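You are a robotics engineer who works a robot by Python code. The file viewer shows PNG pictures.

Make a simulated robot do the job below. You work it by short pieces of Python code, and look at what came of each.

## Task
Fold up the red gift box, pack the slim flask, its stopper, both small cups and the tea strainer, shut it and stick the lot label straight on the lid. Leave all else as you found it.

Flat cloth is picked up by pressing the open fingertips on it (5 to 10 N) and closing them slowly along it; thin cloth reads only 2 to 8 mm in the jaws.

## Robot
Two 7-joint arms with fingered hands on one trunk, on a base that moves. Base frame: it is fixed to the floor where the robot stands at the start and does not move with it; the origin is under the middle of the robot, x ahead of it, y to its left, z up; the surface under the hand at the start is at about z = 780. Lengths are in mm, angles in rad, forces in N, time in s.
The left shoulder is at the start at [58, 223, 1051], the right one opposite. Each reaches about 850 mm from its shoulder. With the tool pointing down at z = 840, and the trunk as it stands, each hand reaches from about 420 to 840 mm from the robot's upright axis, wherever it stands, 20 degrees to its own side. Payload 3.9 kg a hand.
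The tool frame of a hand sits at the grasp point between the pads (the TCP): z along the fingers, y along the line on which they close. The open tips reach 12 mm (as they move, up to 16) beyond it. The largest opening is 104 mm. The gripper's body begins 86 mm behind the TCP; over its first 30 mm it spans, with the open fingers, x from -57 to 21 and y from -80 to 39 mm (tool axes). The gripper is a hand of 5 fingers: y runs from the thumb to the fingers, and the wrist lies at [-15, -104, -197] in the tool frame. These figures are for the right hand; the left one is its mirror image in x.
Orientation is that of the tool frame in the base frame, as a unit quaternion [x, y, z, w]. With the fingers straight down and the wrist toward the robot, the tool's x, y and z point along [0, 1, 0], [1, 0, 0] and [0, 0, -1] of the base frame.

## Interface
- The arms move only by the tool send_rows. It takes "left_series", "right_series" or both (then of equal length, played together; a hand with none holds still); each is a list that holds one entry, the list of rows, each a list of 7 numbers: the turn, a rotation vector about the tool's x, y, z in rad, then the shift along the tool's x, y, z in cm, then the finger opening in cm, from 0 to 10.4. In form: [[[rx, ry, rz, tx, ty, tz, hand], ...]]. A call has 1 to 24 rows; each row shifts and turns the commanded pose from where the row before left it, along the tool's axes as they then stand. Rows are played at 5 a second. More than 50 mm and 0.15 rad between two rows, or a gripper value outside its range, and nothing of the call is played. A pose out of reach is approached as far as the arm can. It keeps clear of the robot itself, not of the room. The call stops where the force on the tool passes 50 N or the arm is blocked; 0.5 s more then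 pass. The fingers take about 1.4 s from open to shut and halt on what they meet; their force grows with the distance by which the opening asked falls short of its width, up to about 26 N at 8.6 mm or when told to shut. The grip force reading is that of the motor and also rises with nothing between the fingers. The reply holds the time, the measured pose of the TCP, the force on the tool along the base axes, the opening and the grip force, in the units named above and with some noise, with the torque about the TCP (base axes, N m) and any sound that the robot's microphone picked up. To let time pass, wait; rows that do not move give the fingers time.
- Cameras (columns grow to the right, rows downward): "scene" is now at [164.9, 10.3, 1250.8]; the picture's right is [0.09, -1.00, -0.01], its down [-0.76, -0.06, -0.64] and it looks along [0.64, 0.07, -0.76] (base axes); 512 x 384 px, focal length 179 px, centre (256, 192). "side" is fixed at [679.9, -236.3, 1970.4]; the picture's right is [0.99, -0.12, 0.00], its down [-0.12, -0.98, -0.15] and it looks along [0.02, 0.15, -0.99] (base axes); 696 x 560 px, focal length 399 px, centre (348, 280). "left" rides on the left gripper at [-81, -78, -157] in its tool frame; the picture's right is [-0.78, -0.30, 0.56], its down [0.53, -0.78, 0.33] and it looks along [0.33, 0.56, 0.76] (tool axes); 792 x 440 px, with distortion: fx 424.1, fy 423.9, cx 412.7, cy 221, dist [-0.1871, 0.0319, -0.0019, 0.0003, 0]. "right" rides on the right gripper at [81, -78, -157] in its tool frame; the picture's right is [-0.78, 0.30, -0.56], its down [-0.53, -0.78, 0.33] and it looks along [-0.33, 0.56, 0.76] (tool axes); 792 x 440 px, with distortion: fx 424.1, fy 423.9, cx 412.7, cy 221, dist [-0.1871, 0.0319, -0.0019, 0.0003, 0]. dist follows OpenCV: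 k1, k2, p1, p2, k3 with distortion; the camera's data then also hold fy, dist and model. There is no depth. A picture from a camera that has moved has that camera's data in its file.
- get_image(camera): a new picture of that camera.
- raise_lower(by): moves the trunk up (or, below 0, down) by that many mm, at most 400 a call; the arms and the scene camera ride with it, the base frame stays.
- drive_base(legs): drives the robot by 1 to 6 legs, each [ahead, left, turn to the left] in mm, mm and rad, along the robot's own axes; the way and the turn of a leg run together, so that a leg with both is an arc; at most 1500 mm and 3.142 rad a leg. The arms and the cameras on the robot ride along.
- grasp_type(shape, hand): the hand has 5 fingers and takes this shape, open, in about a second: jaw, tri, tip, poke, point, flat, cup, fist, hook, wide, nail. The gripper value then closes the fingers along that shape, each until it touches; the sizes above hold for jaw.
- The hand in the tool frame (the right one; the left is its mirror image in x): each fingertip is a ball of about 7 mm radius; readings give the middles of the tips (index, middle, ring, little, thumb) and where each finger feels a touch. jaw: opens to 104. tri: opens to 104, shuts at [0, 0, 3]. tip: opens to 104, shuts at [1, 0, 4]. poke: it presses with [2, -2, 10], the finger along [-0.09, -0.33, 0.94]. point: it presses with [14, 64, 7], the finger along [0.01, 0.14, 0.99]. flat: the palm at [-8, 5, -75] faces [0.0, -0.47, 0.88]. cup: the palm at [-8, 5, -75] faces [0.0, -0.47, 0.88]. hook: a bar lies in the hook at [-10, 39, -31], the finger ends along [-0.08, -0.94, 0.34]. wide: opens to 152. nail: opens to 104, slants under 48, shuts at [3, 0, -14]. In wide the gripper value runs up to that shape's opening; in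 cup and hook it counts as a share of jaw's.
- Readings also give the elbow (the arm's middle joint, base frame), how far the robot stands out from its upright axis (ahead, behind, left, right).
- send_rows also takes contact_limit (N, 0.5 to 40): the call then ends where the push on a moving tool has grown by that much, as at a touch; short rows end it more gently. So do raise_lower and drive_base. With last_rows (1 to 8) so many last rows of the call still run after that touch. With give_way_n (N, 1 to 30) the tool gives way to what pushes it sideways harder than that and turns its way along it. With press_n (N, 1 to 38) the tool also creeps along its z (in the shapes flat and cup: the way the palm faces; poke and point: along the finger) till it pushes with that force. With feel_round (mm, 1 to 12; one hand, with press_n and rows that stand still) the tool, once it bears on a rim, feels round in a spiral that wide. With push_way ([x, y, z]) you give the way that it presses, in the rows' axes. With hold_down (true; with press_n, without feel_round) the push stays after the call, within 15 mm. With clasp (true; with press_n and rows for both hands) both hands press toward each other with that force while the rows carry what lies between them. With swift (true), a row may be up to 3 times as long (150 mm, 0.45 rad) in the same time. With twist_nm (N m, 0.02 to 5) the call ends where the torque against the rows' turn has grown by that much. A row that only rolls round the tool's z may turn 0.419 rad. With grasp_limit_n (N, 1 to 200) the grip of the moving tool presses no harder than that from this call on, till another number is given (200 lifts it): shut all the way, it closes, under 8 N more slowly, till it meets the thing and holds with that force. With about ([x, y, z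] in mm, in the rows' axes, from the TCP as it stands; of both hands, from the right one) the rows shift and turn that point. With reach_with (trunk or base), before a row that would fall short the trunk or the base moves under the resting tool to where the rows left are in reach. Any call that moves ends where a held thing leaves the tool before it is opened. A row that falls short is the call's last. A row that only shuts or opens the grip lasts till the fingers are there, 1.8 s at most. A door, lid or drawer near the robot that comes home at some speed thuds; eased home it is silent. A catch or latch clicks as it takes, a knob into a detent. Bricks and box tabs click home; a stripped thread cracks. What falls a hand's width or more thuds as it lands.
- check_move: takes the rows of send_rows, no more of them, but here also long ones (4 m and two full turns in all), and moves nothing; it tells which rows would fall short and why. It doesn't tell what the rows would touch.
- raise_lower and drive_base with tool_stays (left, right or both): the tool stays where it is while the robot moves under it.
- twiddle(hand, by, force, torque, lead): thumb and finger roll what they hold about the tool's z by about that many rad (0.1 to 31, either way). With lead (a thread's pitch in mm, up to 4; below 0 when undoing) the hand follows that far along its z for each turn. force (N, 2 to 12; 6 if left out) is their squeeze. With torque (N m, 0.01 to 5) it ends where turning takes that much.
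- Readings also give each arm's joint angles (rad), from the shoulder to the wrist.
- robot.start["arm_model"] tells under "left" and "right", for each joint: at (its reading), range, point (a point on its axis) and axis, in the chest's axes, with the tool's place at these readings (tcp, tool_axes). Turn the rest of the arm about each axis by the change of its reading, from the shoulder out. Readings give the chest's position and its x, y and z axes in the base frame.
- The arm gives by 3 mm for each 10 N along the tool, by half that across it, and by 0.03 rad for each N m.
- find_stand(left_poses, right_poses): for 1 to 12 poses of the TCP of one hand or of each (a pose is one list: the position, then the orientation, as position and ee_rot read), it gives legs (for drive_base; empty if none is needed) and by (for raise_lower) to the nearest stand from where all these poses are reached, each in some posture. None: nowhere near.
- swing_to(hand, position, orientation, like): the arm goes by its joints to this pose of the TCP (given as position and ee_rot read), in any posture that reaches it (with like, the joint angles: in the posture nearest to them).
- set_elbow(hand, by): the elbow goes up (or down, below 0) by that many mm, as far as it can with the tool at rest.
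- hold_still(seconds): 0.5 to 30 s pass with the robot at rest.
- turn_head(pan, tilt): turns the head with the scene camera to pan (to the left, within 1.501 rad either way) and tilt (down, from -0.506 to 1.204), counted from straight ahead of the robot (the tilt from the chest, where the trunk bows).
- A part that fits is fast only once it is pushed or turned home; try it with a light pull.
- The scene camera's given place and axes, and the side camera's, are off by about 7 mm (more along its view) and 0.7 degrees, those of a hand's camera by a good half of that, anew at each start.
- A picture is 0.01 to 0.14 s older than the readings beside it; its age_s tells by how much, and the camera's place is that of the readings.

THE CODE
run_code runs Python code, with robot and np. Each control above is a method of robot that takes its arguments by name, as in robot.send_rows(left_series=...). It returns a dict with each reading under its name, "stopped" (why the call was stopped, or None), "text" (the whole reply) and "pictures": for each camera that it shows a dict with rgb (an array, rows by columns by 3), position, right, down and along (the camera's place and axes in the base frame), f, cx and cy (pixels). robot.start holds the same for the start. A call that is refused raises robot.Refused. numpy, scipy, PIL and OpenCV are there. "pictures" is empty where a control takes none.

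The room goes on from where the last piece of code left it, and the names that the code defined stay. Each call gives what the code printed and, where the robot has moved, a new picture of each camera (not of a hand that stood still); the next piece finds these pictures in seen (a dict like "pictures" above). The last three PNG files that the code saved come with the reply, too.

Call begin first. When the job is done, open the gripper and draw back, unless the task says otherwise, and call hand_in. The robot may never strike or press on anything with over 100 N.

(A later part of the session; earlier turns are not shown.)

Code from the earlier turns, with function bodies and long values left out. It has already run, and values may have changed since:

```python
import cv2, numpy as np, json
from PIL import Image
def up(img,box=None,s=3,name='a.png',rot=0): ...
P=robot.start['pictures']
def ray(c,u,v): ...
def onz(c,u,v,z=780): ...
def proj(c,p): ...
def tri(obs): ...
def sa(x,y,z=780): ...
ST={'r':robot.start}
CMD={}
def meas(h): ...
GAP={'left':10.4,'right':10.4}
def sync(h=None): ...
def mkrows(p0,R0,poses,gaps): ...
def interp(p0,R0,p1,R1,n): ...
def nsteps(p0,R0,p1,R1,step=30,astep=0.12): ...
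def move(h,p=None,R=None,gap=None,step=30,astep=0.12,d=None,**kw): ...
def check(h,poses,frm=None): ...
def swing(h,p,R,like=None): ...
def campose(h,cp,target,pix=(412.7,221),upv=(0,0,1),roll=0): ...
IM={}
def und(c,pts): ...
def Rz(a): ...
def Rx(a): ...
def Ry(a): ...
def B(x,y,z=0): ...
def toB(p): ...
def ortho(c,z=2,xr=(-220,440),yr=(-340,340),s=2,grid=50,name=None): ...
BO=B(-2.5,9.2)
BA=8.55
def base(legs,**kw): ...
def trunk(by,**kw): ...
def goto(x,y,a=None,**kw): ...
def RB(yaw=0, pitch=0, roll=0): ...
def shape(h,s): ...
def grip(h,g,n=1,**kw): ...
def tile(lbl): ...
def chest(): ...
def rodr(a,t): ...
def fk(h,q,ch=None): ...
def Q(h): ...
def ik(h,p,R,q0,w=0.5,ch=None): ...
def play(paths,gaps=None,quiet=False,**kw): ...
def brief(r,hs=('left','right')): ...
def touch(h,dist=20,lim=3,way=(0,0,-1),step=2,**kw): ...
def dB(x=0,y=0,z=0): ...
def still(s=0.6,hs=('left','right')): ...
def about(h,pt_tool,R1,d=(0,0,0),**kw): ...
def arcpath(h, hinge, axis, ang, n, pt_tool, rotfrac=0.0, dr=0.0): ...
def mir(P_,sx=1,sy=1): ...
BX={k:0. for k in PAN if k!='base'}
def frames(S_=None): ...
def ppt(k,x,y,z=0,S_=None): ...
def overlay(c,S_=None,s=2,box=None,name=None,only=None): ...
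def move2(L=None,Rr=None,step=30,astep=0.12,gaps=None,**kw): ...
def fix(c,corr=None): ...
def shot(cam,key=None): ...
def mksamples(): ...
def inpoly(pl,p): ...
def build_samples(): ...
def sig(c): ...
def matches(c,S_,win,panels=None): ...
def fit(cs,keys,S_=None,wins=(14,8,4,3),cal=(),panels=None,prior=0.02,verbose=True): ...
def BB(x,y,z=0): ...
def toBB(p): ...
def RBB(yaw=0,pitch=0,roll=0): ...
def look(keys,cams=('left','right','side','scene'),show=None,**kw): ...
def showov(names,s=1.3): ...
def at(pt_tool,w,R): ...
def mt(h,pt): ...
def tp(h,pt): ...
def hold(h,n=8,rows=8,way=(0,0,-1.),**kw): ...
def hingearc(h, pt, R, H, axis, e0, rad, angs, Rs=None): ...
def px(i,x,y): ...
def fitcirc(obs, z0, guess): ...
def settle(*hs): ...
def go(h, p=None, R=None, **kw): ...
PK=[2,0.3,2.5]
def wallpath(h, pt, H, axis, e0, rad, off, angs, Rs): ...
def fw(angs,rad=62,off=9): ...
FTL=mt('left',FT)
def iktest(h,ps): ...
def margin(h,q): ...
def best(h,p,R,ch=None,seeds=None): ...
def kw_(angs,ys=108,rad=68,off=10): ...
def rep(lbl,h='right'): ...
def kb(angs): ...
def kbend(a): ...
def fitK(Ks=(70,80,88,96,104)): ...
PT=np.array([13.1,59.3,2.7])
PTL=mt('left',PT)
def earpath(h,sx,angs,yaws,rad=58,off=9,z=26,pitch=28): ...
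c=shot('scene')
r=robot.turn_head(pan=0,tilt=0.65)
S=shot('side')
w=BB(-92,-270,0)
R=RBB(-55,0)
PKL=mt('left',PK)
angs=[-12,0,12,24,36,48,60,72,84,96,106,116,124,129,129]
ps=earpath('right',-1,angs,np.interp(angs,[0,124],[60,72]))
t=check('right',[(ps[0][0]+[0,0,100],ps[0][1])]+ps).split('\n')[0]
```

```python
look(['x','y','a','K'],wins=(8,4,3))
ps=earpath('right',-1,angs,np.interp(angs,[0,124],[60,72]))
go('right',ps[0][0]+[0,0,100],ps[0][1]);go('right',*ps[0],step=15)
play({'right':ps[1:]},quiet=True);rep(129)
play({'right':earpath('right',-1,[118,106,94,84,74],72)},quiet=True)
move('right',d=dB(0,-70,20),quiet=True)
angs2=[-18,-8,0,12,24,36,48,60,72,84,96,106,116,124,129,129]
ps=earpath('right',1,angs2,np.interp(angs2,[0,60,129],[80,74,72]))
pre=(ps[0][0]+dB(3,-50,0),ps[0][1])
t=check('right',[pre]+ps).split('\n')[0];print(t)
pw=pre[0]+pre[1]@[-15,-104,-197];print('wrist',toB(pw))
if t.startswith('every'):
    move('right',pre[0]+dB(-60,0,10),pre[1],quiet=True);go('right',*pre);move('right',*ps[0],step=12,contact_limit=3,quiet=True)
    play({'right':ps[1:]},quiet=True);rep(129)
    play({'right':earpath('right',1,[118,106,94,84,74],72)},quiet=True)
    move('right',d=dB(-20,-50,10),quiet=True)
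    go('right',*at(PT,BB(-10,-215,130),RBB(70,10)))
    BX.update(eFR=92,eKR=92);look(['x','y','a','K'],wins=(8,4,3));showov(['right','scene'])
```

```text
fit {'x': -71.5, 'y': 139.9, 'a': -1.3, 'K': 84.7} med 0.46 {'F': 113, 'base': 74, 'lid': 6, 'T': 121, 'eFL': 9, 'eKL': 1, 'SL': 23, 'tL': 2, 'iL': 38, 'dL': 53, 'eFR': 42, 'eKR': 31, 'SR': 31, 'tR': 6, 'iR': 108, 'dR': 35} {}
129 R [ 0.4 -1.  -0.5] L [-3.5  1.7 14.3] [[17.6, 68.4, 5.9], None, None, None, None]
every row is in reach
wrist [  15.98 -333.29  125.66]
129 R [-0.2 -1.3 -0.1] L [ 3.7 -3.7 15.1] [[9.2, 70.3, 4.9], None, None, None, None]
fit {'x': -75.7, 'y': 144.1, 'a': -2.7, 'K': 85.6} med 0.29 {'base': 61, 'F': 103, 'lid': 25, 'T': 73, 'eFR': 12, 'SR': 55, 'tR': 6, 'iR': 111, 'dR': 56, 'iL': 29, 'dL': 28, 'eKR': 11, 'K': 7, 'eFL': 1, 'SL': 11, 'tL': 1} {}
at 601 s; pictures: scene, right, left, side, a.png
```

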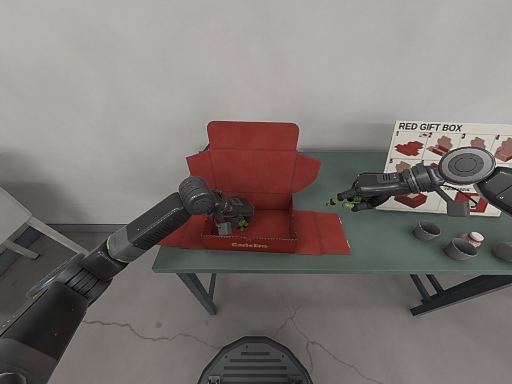

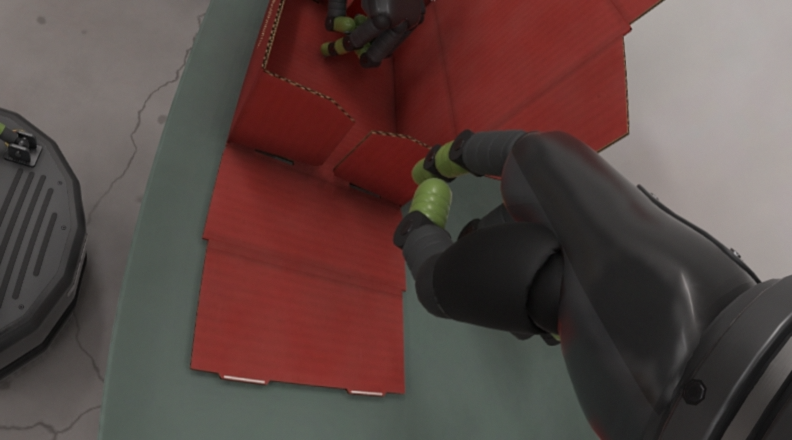

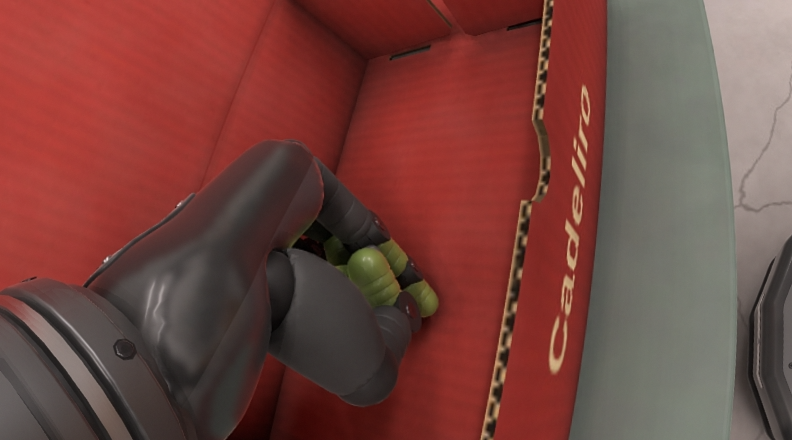

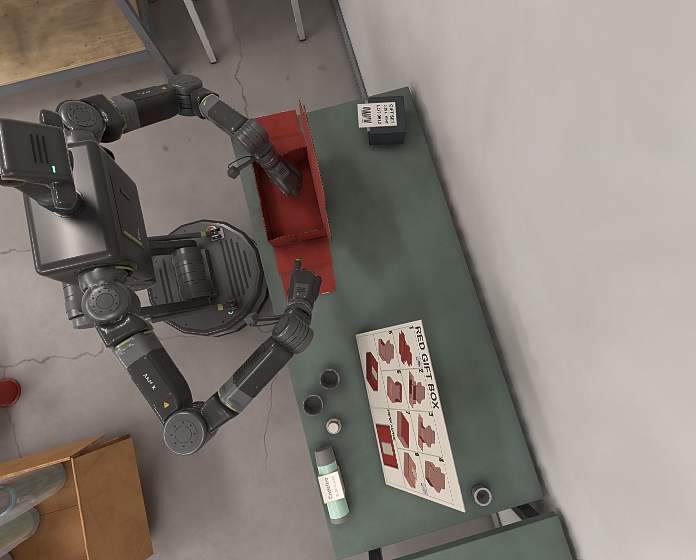

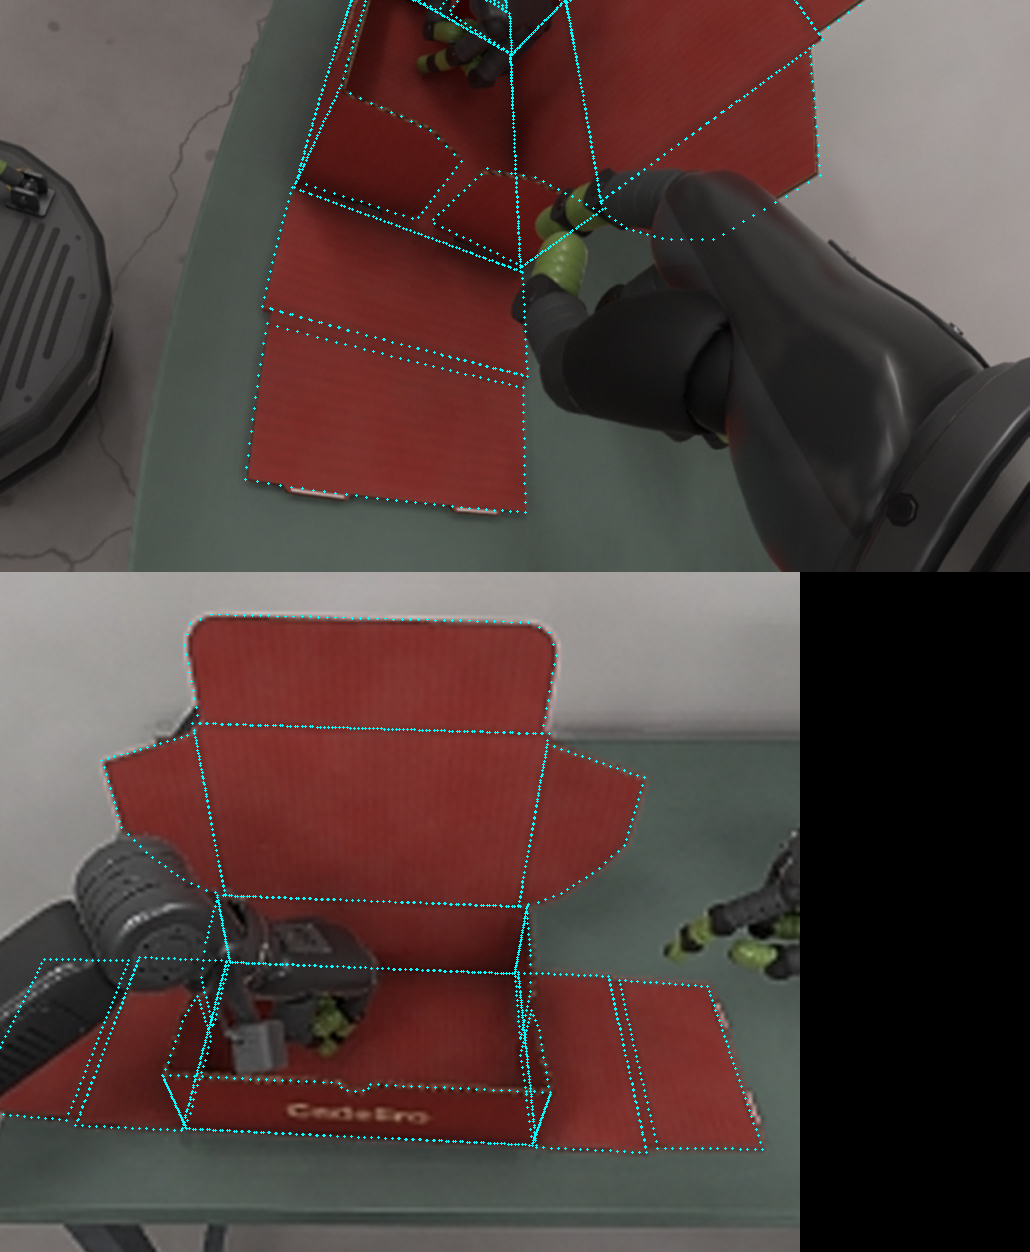

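```python
S=shot('side');P['side']['name']='side';S0=fix(P['side'])
a=cv2.resize(S0['rgb'][305:525,330:500],None,fx=4,fy=4,interpolation=cv2.INTER_CUBIC);b=cv2.resize(S['rgb'][305:525,330:500],None,fx=4,fy=4,interpolation=cv2.INTER_CUBIC)
Image.fromarray(np.hstack([a,b])).save('card.png')
```

```text
at 601 s; pictures: card.png
```

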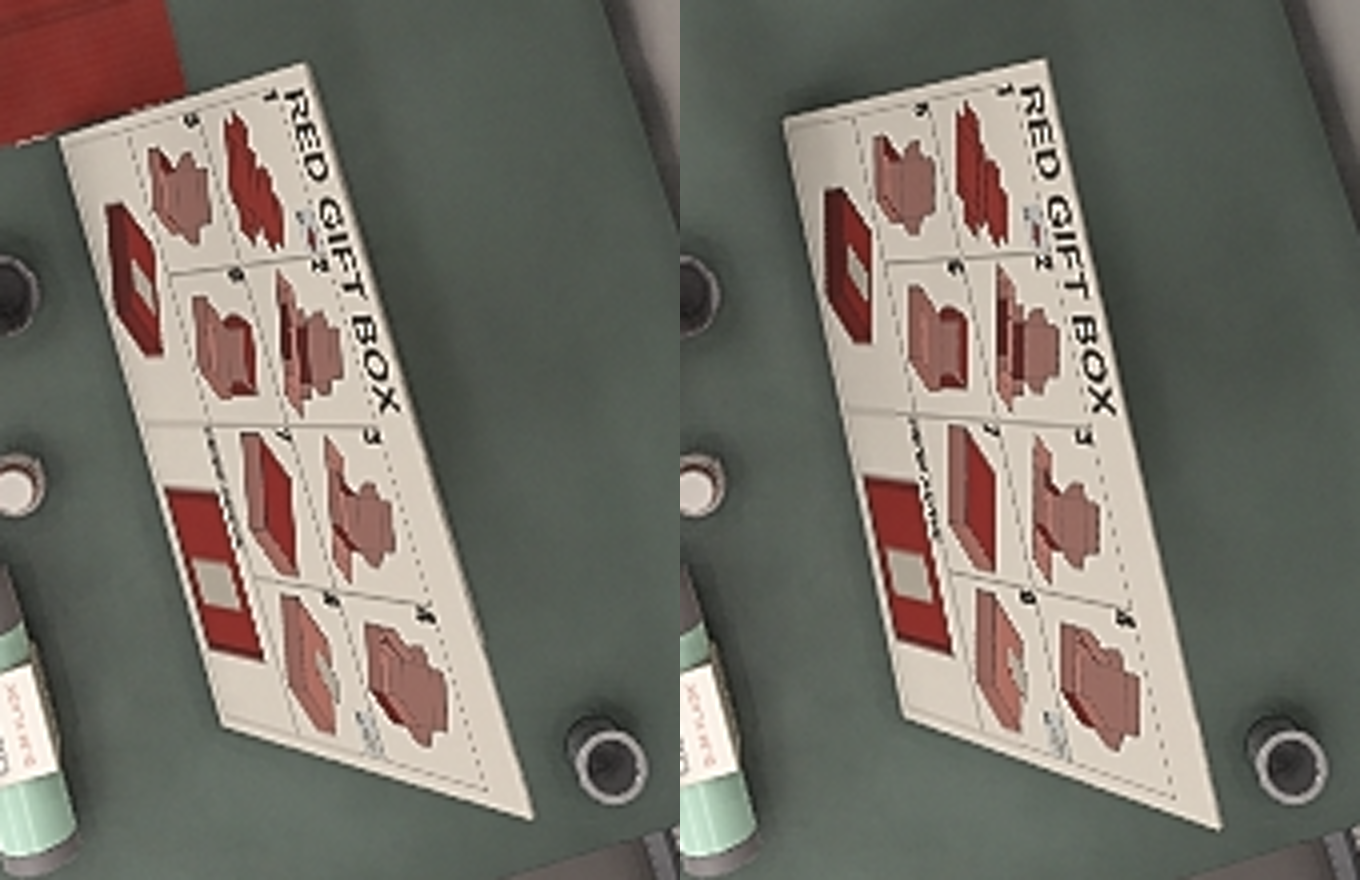

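```python
def cp(c,x,y,z): return toB(onz(c,330+x/4-.375,305+y/4-.375,780+z)).round(1)
CARD0=[cp(S0,58,138,10),cp(S0,222,723,10),cp(S0,305,62,263),cp(S0,534,820,263)]
CARD1=[cp(S,782-680,117,10),cp(S,903-680,718,10),cp(S,1046-680,58,263),cp(S,1222-680,830,263)]
for a,b in zip(CARD0,CARD1): print(a,b,b-a)
OBS={}
def setcard(C):
    u=np.linspace(0,1,23)[:,None,None];v=np.linspace(0,1,16)[None,:,None]
    face=(C[0]*(1-u)+C[1]*u)*(1-v)+(C[2]*(1-u)+C[3]*u)*v
    OBS['card']=np.vstack([face.reshape(-1,3),(face*[1,1,0]).reshape(-1,3)])
setcard(CARD1)
def cyl(x,y,r,h): return np.array([[x+r*np.cos(a),y+r*np.sin(a),z] for a in np.linspace(0,6.28,12) for z in (5,h/2,h)]+[[x,y,h]])
def boxpts(x0,x1,y0,y1,h): return np.array([[x,y,z] for x in np.linspace(x0,x1,6) for y in np.linspace(y0,y1,8) for z in (5,h/2,h)])
OBS.update(cupA=cyl(-161,-463,28,48),cupB=cyl(-97,-402,28,48),stopper=cyl(-120,-533,21,36),flask=boxpts(-194,-138,-780,-576,56),disp=boxpts(180,335,238,385,80),strainer=cyl(215,-804,27,60))
def armspheres(h,q,ch=None):
    p,R,pts=fk(h,q,ch);sp=[]
    for s in np.linspace(0,1,8): sp.append((*(pts[3]*(1-s)+pts[5]*s),55))
    for s in np.linspace(0,1,5): sp.append((*(pts[1]*(1-s)+pts[3]*s),62))
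    for t,r_ in [((-15,-104,-197),58),((-15,-75,-160),45),((-15,-45,-125),38),((-18,-5,-95),40),((-18,20,-60),38),((81,-78,-157),32),((40,-85,-165),20)]:
        sp.append((*(p+R@mt(h,t)),r_))
    return np.array(sp)
def clearance(h,ps,skip=(),n=4):
    q=Q(h);p0,R0=CMD[h];out={}
    for p,R in ps:
        for pp,RR in interp(p0,R0,p,R,max(1,min(n,nsteps(p0,R0,p,R,60,.4)))):
            q,e=ik(h,pp,RR,q);sp=armspheres(h,q);c=(sp[:,:3]-BO)@Rz(BA)
            for k,o in OBS.items():
                if k in skip: continue
                d=(np.linalg.norm(c[:,None]-o[None],axis=2)-sp[:,3:]).min();out[k]=min(out.get(k,1e9),round(d))
        p0,R0=p,R
    return {k:v for k,v in out.items() if v<80}
def safe(h,ps,skip=(),lim=12):
    t=check(h,ps[:24]).split('\n')[0];cl=clearance(h,ps,skip);print(h,t,cl)
    assert t.startswith('every') and all(v>=lim for v in cl.values()),'not safe'
print(clearance('right',[CMD['right']]))
```

```text
[ -28.9 -307.6   10. ] [   6.2 -301.6   10. ] [35.1  6.   0. ]
[ -26.8 -724.    10. ] [ -25.2 -721.1   10. ] [1.6 2.9 0. ]
[ 123.3 -306.3  263. ] [ 157.8 -313.5  263. ] [34.5 -7.2  0. ]
[ 123.8 -728.6  263. ] [ 126.4 -734.5  263. ] [ 2.6 -5.9  0. ]
{}
at 601 s; pictures: none, as the robot has not moved
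```

```python
sync('left');move('left',d=[0,0,15],step=5,quiet=True);move('left',d=[0,0,130],step=20,quiet=True)
move('left',BB(-60,300,190),RBB(-55,10),quiet=True)
shape('left','flat');shape('right','poke')
t=B(-570,170);
move('right',BB(-60,-200,180),RBB(55,0),quiet=True)
goto(t[0],t[1])
look(['x','y','a','K'],wins=(12,6,3))
R=RBB(55,0)
safe('right',[at(PK,BB(-12,-35,150),R),at(PK,BB(-12,-35,12),R)])
go('right',*at(PK,BB(-12,-35,150),R));go('right',*at(PK,BB(-12,-35,20),R),step=15)
touch('right',14,2,step=1.5,quiet=True);hold('right',16)
c=IM['left'];print('table left edge seen at', [toB(onz(c,u,v,780)) for u,v in []])
R=RBB(-65,26)
go('left',*at(FTL,BB(5,335,100),R))
look(['x','y','a','K'],wins=(8,4,3))
ortho(IM['left'],z=0,xr=(-240,60),yr=(250,500),s=3,name='a.png');
```

```text
t=613.4 stopped=None
 left: pB=[-132.6  492.1  183.3] err=[0. 0. 0.] FB=[ 0.3  0.5 -0.3] gap=0.2 g=0.0 q=[ 0.7  1.2 -0.1  1.9  1.9 -1.4 -0.5]
 right: pB=[-153.5  -11.8  179.8] err=[0. 0. 0.] FB=[-0.5 -0.5 -0.1] gap=0.0 g=0.0 q=[ 1.7  1.2 -1.2  2.2  1.7 -1.2  0.1]
[54.6, 163.3, 0.15] [529.0, 416.0, 606.0, 586.0]
fit {'x': -75.9, 'y': 143.6, 'a': -2.8, 'K': 85.6} med 0.31 {'base': 74, 'lid': 27, 'eFL': 9, 'SL': 45, 'iL': 91, 'dL': 54, 'F': 96, 'K': 14, 'T': 92, 'eKL': 16, 'tL': 4, 'SR': 50, 'tR': 5, 'iR': 85, 'eKR': 10, 'dR': 34, 'eFR': 1} {}
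right every row is in reach {}
t=622.1 stopped=stopped in row 9 (right hand): the force on the tool changed by as much as was asked; the commanded pose now lies on the row's line, as far along as the tool got
 right: pB=[-88.8 105.4  14.2] err=[0. 0. 0.] FB=[ 0.   0.3 -0.2] gap=0.0 g=0.0 q=[ 1.4  0.7 -1.5  1.9  1.1 -0.9  0.3]
  | right_touch: [[5.1, 4.5, 10.1], -, -, -, -]
  | stopped in row 9 (right hand): the force on the tool changed by as much as was asked; the commanded pose now lies on the row's line, as far along as the tool got
t=624.2 stopped=None
 right: pB=[-86.  108.2  13.3] err=[0. 0. 0.] FB=[ 1.2 -0.4 16.6] gap=0.0 g=0.0 q=[ 1.4  0.7 -1.5  1.9  1.1 -0.9  0.3]
  | right_touch: [[5.1, 0.5, 10.4], -, -, -, -]
table left edge seen at []
fit {'x': -75.1, 'y': 143.3, 'a': -2.6, 'K': 85.7} med 0.24 {'K': 11, 'eKL': 9, 'SL': 29, 'iL': 88, 'dL': 55, 'base': 65, 'F': 94, 'lid': 22, 'T': 72, 'eFL': 7, 'tL': 3, 'eKR': 3, 'SR': 20, 'tR': 3, 'iR': 65, 'dR': 30} {}
at 628 s; pictures: scene, right, left, side, a.png
```

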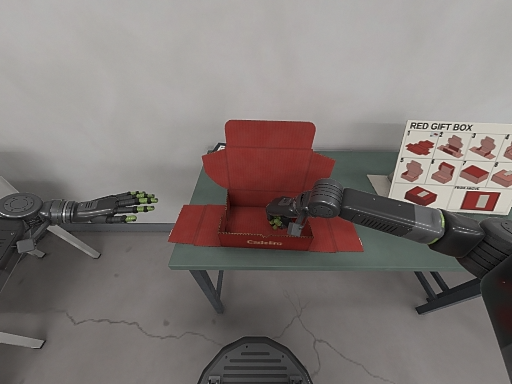

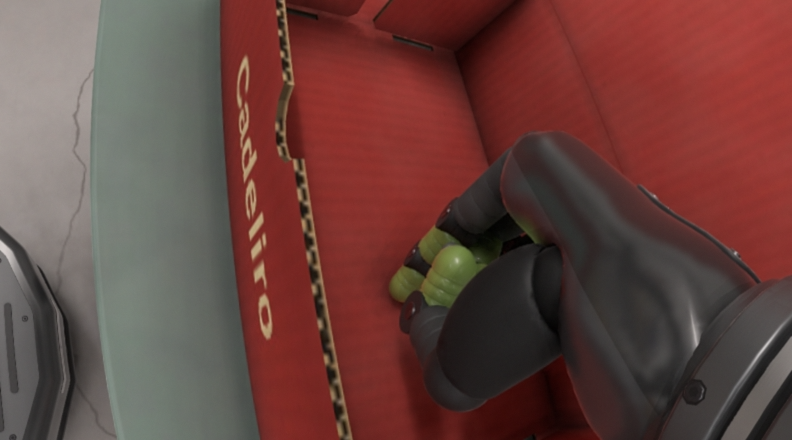

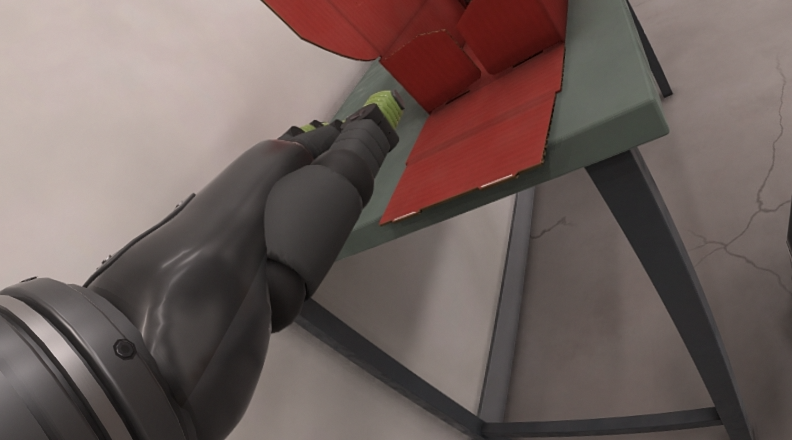

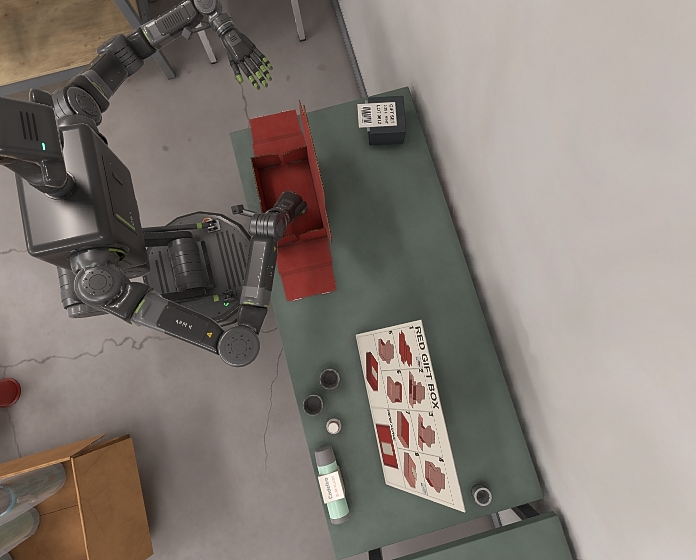

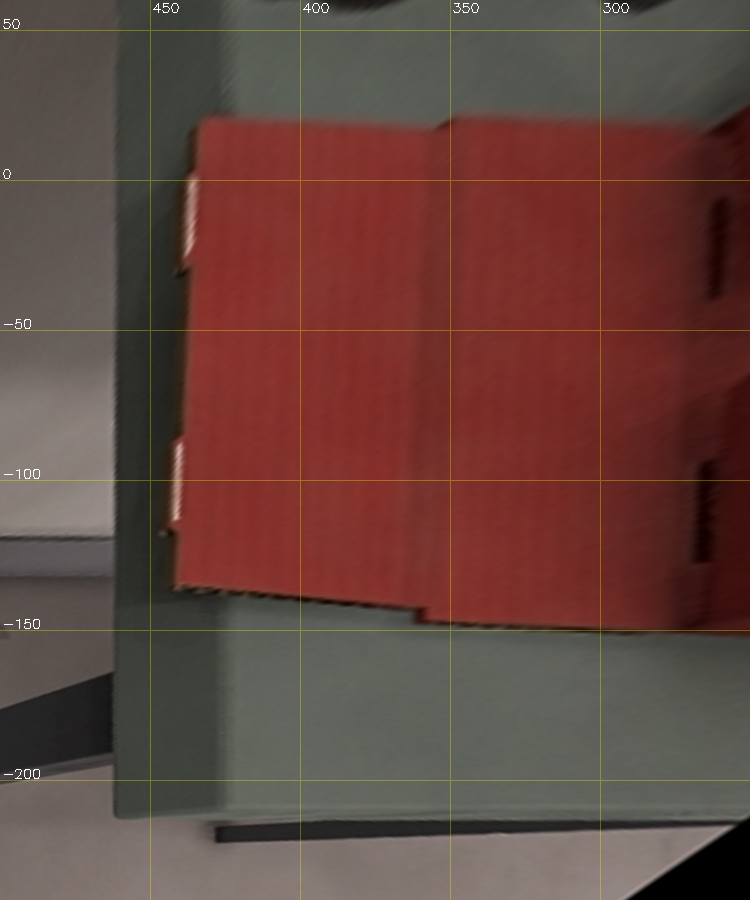

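```python
def chain(S_,t_,i_,rho,off):
    d=lambda a:np.array([np.cos(np.radians(a)),np.sin(np.radians(a))])
    hi=np.array([132.7,1.7])+81*d(S_)+8.6*d(S_+t_);psi=S_+t_+i_
    return hi+rho*d(psi)+off*d(psi-90)
def sidepose(h,pt,uz,x,yaw,pitch):
    sy=1 if h=='left' else -1
    return at(pt,BB(x,sy*uz[0],uz[1]),RBB(-sy*yaw,pitch))
R=RBB(-64,26)
w0=BB(-22,293,0);print(toB(w0))
ps=[at(FTL,w0+dB(0,35,-15),R),at(FTL,w0+dB(0,0,-15),R),at(FTL,w0+dB(0,0,12),R)]
st=[(8,4,4),(14,7,7),(22,11,11),(32,15,15),(42,16,16),(52,16,16)]
ps2=[sidepose('left',FTL,chain(*s_,60,10),-10,64,26) for s_ in st]
safe('left',ps+ps2)
go('left',*ps[0],step=20);print(tp('left',FTL))
move('left',*ps[1],step=6,contact_limit=2.5,quiet=True)
move('left',*ps[2],step=5,contact_limit=5)
play({'left':ps2},quiet=True);rep(52,'left')
BX.update(SL=52,tL=16,iL=16);look(['SL','iL'],wins=(20,10,4),show=['scene','left']);
```

```text
[-83.59 436.97   0.  ]
left every row is in reach {}
[-21.2 328.2 -13.9]
t=635.4 stopped=None
 left: pB=[-127.8  513.7  -51.6] err=[0.4 1.2 0.3] FB=[-0.6  0.3  0.4] gap=0.2 g=0.0 q=[ 0.2  0.9  0.   1.5  2.  -1.3 -1.4]
  | left_touch: [-, [6.0, 100.7, -33.4], -, -, -]
  | right_touch: [[6.7, -6.7, 7.3], -, -, -, -]
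52 R [ 1.1  2.  17. ] L [-0.5 -0.   0.6] [None, [6.1, 114.4, -18.9], None, None, None]
fit {'SL': 58.5, 'iL': 0.3} med 0.28 {'lid': 23, 'T': 73, 'dL': 54, 'SR': 23, 'base': 66, 'F': 98, 'eFL': 9, 'SL': 24, 'tL': 4, 'iL': 63, 'eKR': 3, 'tR': 3, 'iR': 66, 'dR': 27, 'K': 5, 'eKL': 6, 'eFR': 1} {}
at 639 s; pictures: scene, left, side, a.png
```

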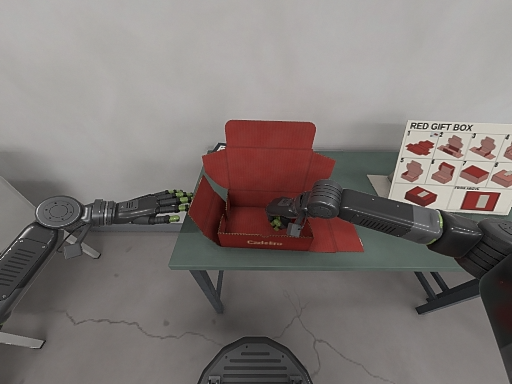

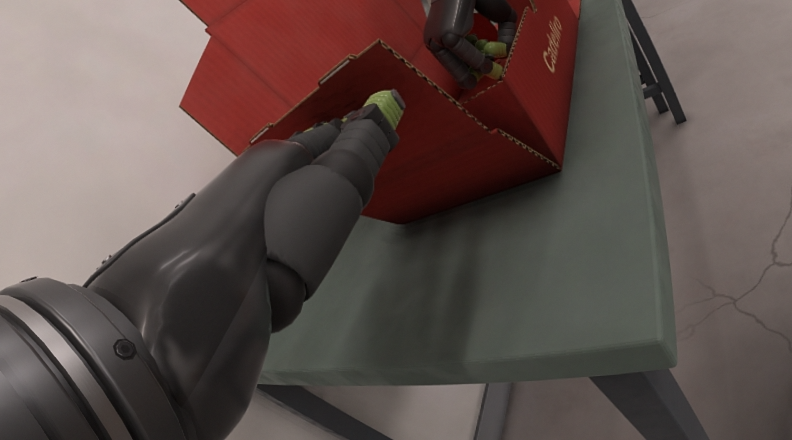

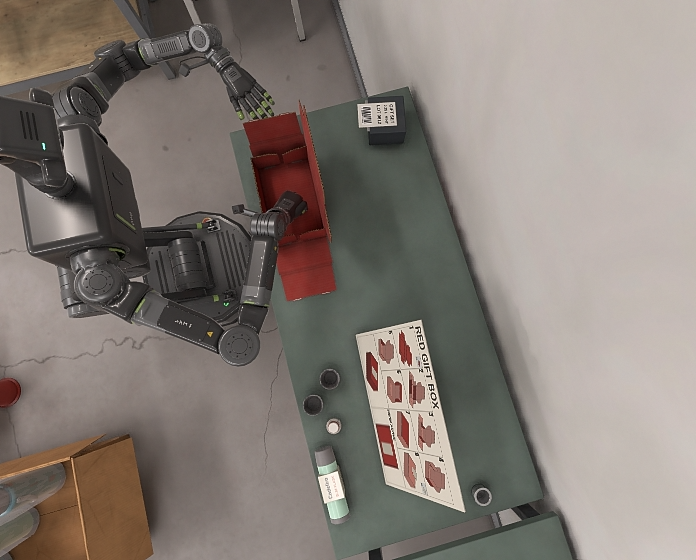

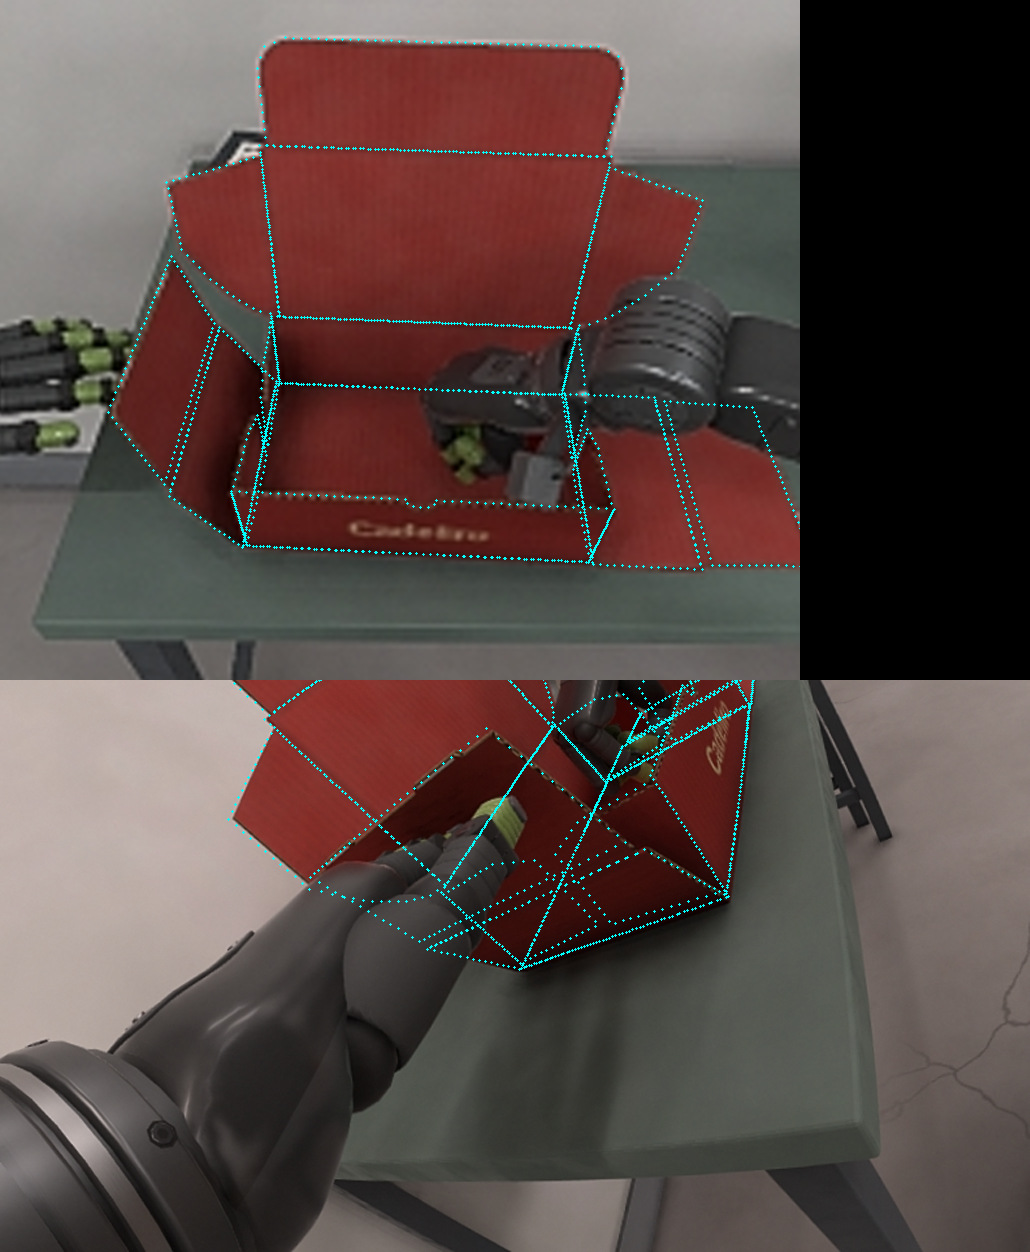

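```python
st=[(66,8,8),(74,8,8),(82,8,8),(88,9,9),(90,14,14),(90,20,20)]
ps2=[sidepose('left',FTL,chain(*s_,58,10),-3,68+2*k,24-2*k) for k,s_ in enumerate(st)]
safe('left',ps2)
play({'left':ps2},quiet=True);rep(130,'left')
BX.update(SL=90,tL=20,iL=20);look(['SL','tL','iL'],wins=(14,8,4),prior=0.1,show=['scene','left']);
```

```text
left every row is in reach {}
130 R [ 2.9  1.5 15.6] L [0.8 0.1 2.6] [None, [6.8, 116.3, -22.0], None, None, None]
fit {'SL': 89.0, 'tL': 21.9, 'iL': 19.0} med 0.38 {'base': 70, 'F': 107, 'lid': 33, 'T': 84, 'iL': 48, 'dL': 53, 'eFR': 5, 'eKR': 5, 'SR': 29, 'tR': 4, 'iR': 71, 'dR': 30, 'eFL': 25, 'eKL': 3, 'SL': 52, 'tL': 34, 'K': 3} {}
at 642 s; pictures: scene, left, side, a.png
```

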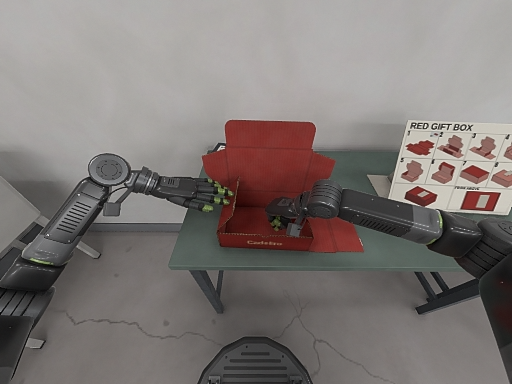

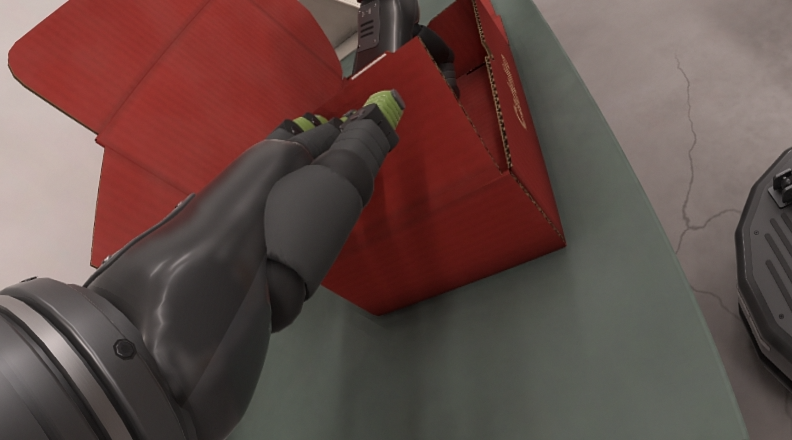

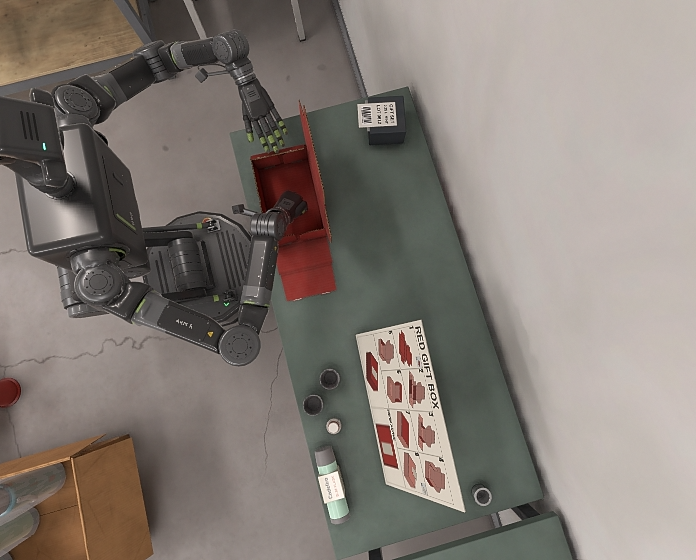

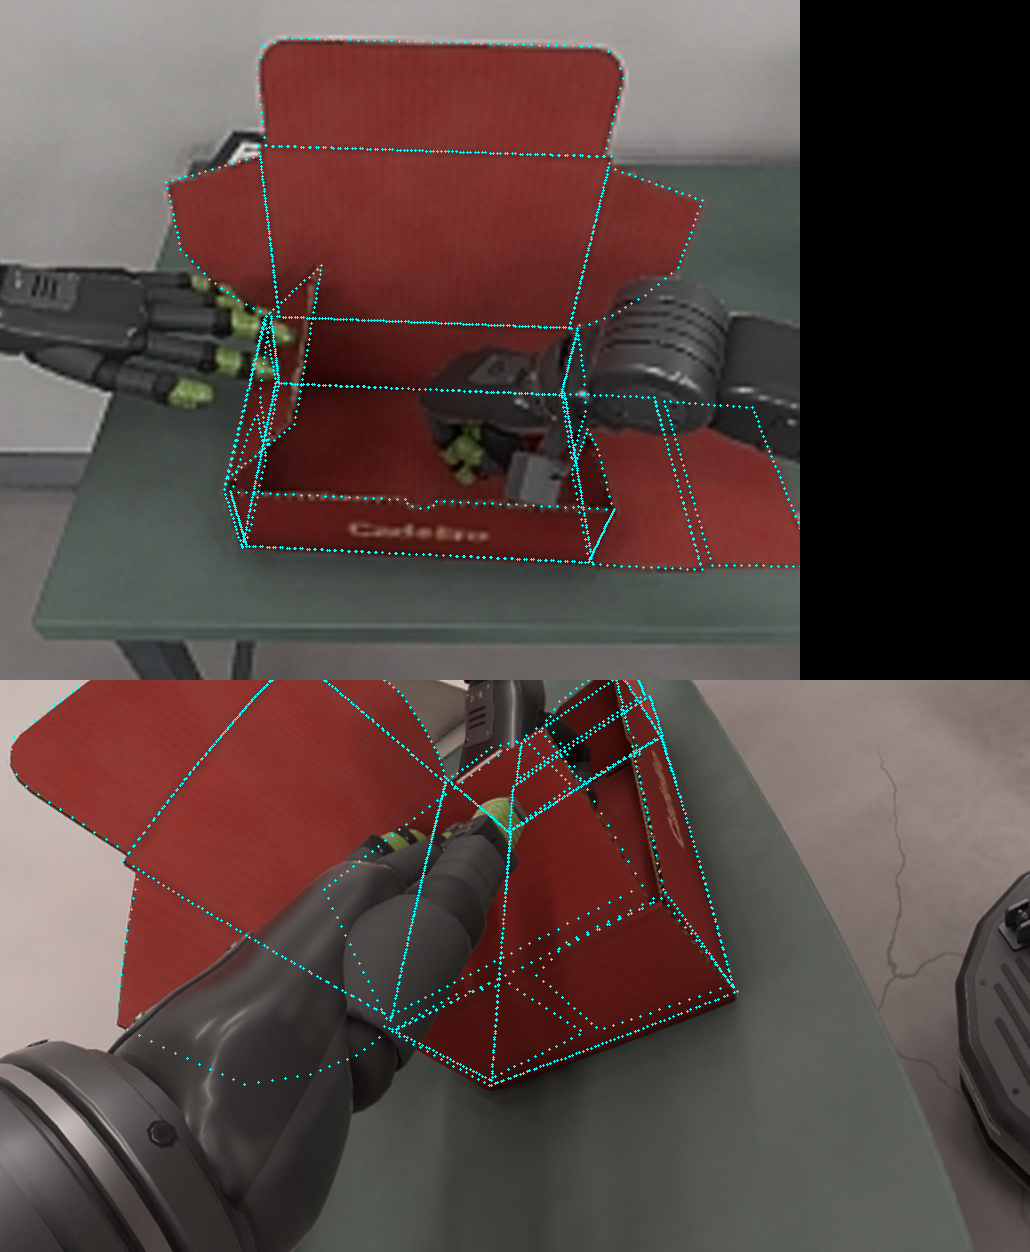

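```python
st=[(90,27,25),(90,35,30),(90,45,32),(90,55,33),(90,65,34)]
ps2=[sidepose('left',FTL,chain(*s_,56,9),0,80+k,12-2.5*k) for k,s_ in enumerate(st)]
safe('left',ps2)
play({'left':ps2},quiet=True);rep(189,'left')
BX.update(SL=90,tL=62,iL=34);look(['SL','tL','iL'],wins=(14,8,4),prior=0.1);up(IM['scene']['rgb'],(170,120,350,270),5,'b.png')
st=[(90,55,25),(90,45,15),(88,40,5),(80,35,0),(70,30,0),(60,28,0),(52,24,0)]
play({'left':[sidepose('left',FTL,chain(*s_,56,10),0,82-2*k,6+3*k) for k,s_ in enumerate(st)]},quiet=True)
move('left',d=dB(0,25,10),quiet=True)
BX.update(SL=62,tL=40,iL=8);look(['SL','tL','iL'],wins=(24,14,8,4),prior=0.1,show=['scene','left']);
```

```text
left every row is in reach {}
189 R [ 0.8  2.8 17.3] L [0.  1.4 1.2] [None, [11.2, 106.1, -14.5], None, None, None]
fit {'SL': 89.8, 'tL': 63.5, 'iL': 32.3} med 0.35 {'base': 79, 'F': 113, 'lid': 27, 'eFL': 30, 'SL': 37, 'iL': 32, 'eKR': 4, 'dR': 29, 'T': 66, 'eKL': 2, 'tL': 12, 'dL': 43, 'SR': 21, 'tR': 3, 'iR': 66} {}
fit {'SL': 63.2, 'tL': 57.9, 'iL': 1.4} med 0.33 {'F': 98, 'lid': 28, 'T': 69, 'iL': 59, 'dL': 59, 'eKR': 5, 'SR': 22, 'iR': 67, 'base': 66, 'eFL': 9, 'SL': 62, 'tL': 43, 'tR': 3, 'dR': 26, 'K': 4, 'eKL': 4} {}
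at 647 s; pictures: scene, left, side, b.png, a.png
```

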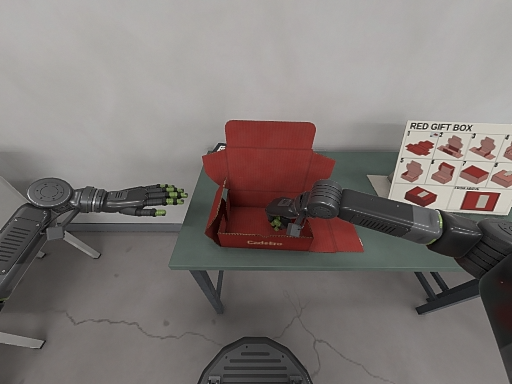

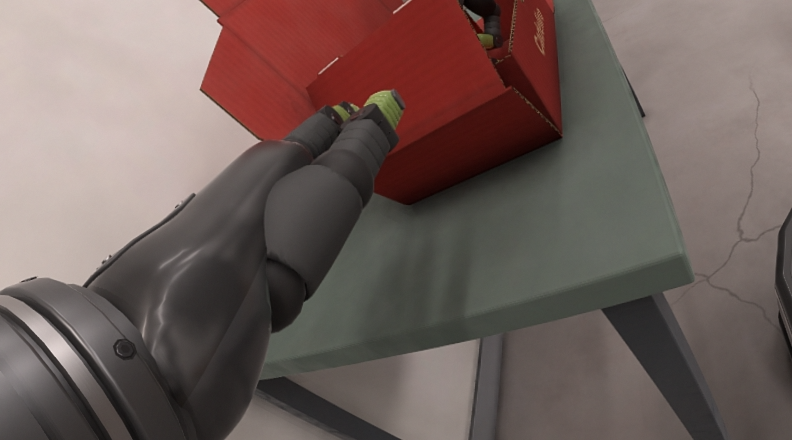

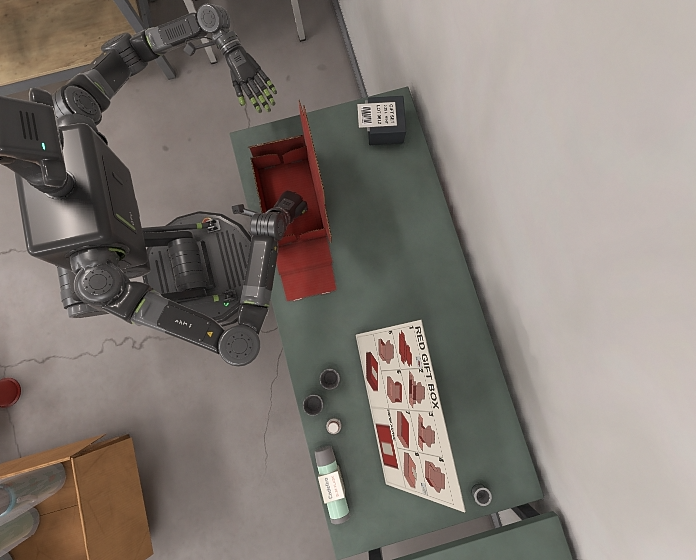

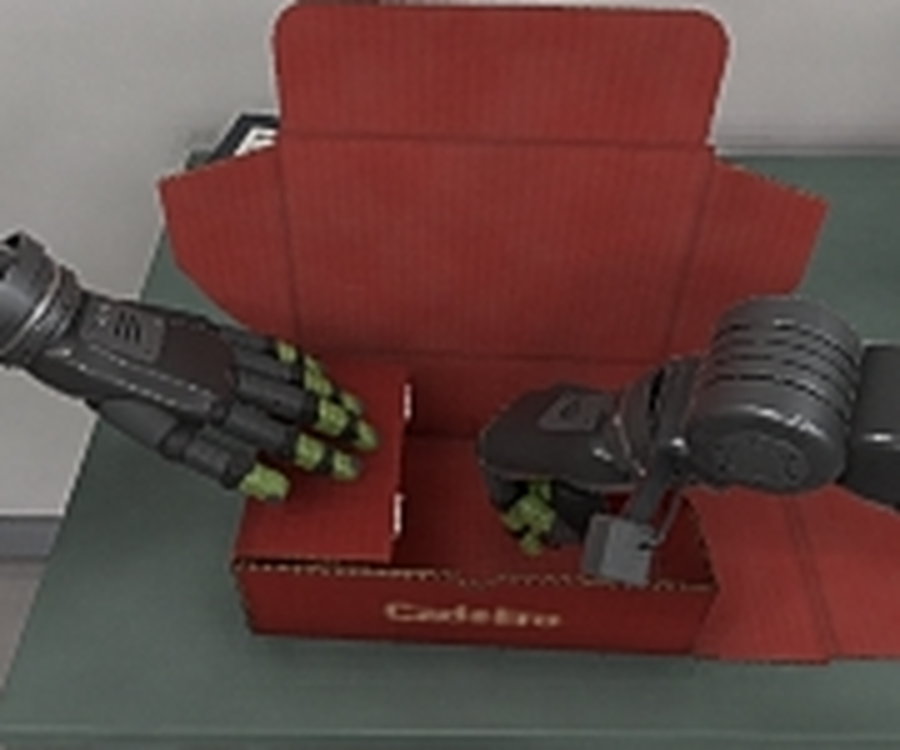

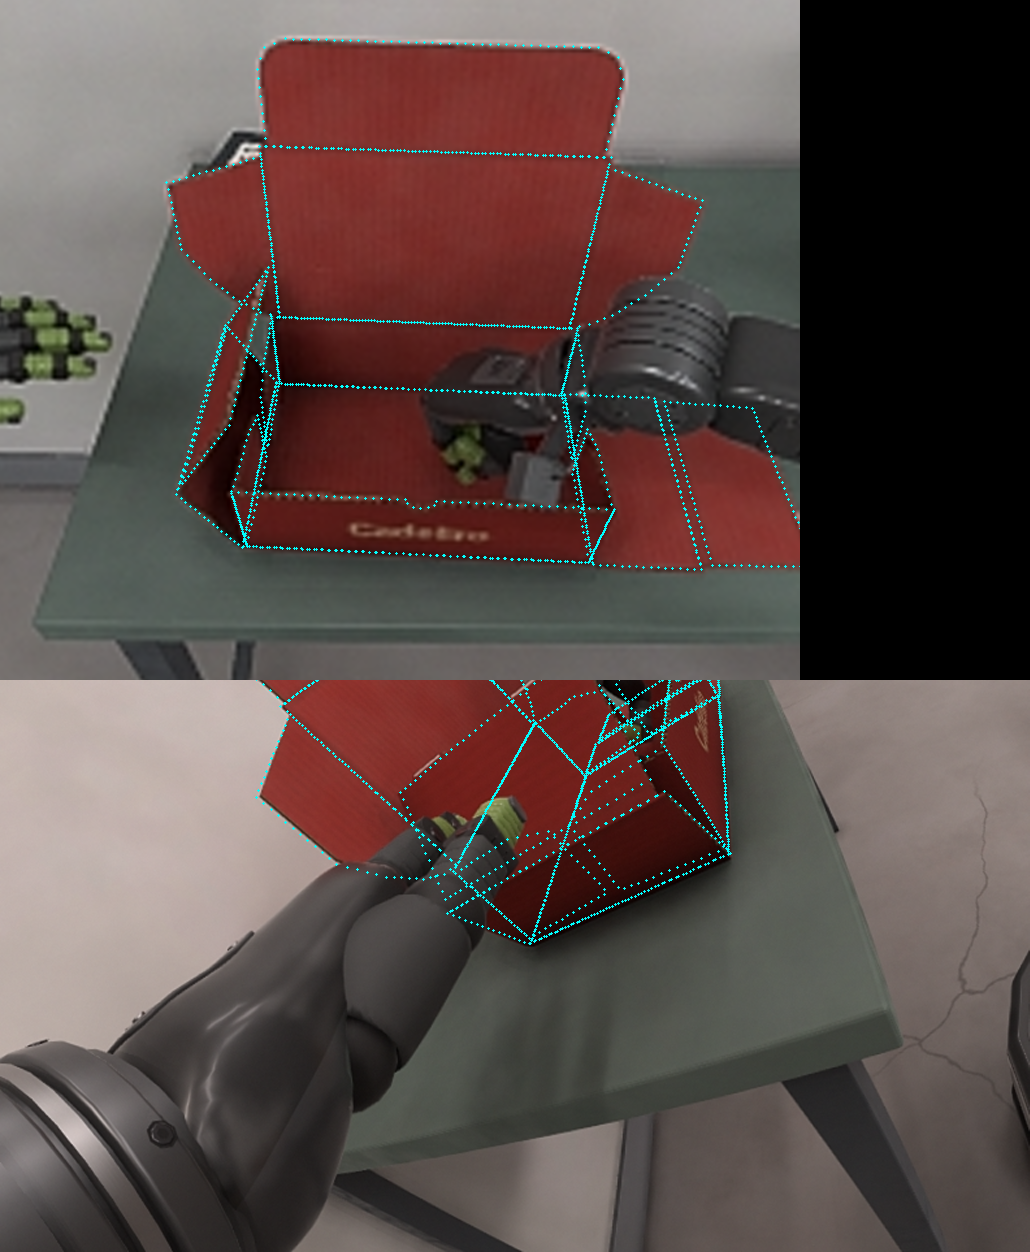

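```python
def jawpose(h,fing,thumb,x=-8):
    sy=1 if h=='left' else -1
    fing=np.array(fing,float);thumb=np.array(thumb,float);d=fing-thumb;D=np.linalg.norm(d)
    pitch=np.degrees(np.arctan2(d[1],-d[0]));mid=(fing+thumb)/2
    p,R=sidepose(h,[0,-0.5,3.2],mid,x,90,pitch)
    return (p,R),float(np.clip((D-15)/10,0,10.4)),pitch
def rollstate(S_,t_,i_,rho=55,zt=50,pitch=None,D=None,toff=10):
    f=chain(S_,t_,i_,rho,8.5)
    if pitch is not None: th=f+D*np.array([np.cos(np.radians(pitch)),-np.sin(np.radians(pitch))])
    else: th=np.array([132.7+toff,zt])
    return f,th
def rollseq(h,states):
    out=[jawpose(h,*rollstate(**s)) for s in states];return [o[0] for o in out],[o[1] for o in out],[round(o[2]) for o in out]
A1=[dict(S_=a,t_=b,i_=c,pitch=30,D=d) for a,b,c,d in [(55,52,0,115),(63,58,2,115),(72,60,6,112),(81,62,10,108),(89,64,14,102),(90,70,20,92)]]
A2=[dict(S_=90,t_=a,i_=b,zt=z) for a,b,z in [(74,24,48),(80,30,47),(85,37,46),(88,46,44)]]
ps,gs,pi=rollseq('left',A1+A2);print(np.round(gs,1),pi)
move('left',d=dB(0,20,30),quiet=True);shape('left','jaw')
safe('left',[(ps[0][0]+dB(0,25,25),ps[0][1])]+ps)
go('left',ps[0][0]+dB(0,25,25),ps[0][1],gap=gs[0])
def dense(ps,gs,h,step=6):
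    P_=[];G_=[];p0,R0=CMD[h];g0=GAP[h]
    for (p,R),g in zip(ps,gs):
        n=max(nsteps(p0,R0,p,R,step,.06),int(np.ceil(abs(g-g0)/.7)));P_+=interp(p0,R0,p,R,n);G_+=list(np.linspace(g0,g,n+1)[1:]);p0,R0,g0=p,R,g
    return {h:P_},{h:G_}
play(*dense(ps,gs,'left',8),grasp_limit_n=14);rep('224','left')
BX.update(SL=90,tL=88,iL=46)
for k in ('left','right','scene','side'): IM[k]=shot(k)
showov(['scene','left'])
```

```text
[10.  10.   9.7  9.3  8.7  7.7  6.8  6.3  5.6  4.9] [30, 30, 30, 30, 30, 30, 27, 20, 13, 6]
left every row is in reach {}
t=658.4 stopped=None
 left: pB=[-77.3 254.9  52. ] err=[0.7 0.9 1.3] FB=[0.4 2.4 3.8] gap=49.8 g=6.1 q=[ 1.   0.5 -0.7  1.6  1.5 -1.5 -0.8]
  | left_touch: [-, [13.4, 32.1, 10.8], -, -, [-0.9, -24.1, 4.1]]
  | right_touch: [[7.0, -7.3, 7.2], -, -, -, -]
224 R [ 1.8  2.  17.1] L [0.7 0.7 3.3] [None, [13.2, 30.7, 10.7], [28.3, 25.3, 5.3], None, [0.0, -25.5, 3.2]]
at 659 s; pictures: scene, left, side, a.png
```

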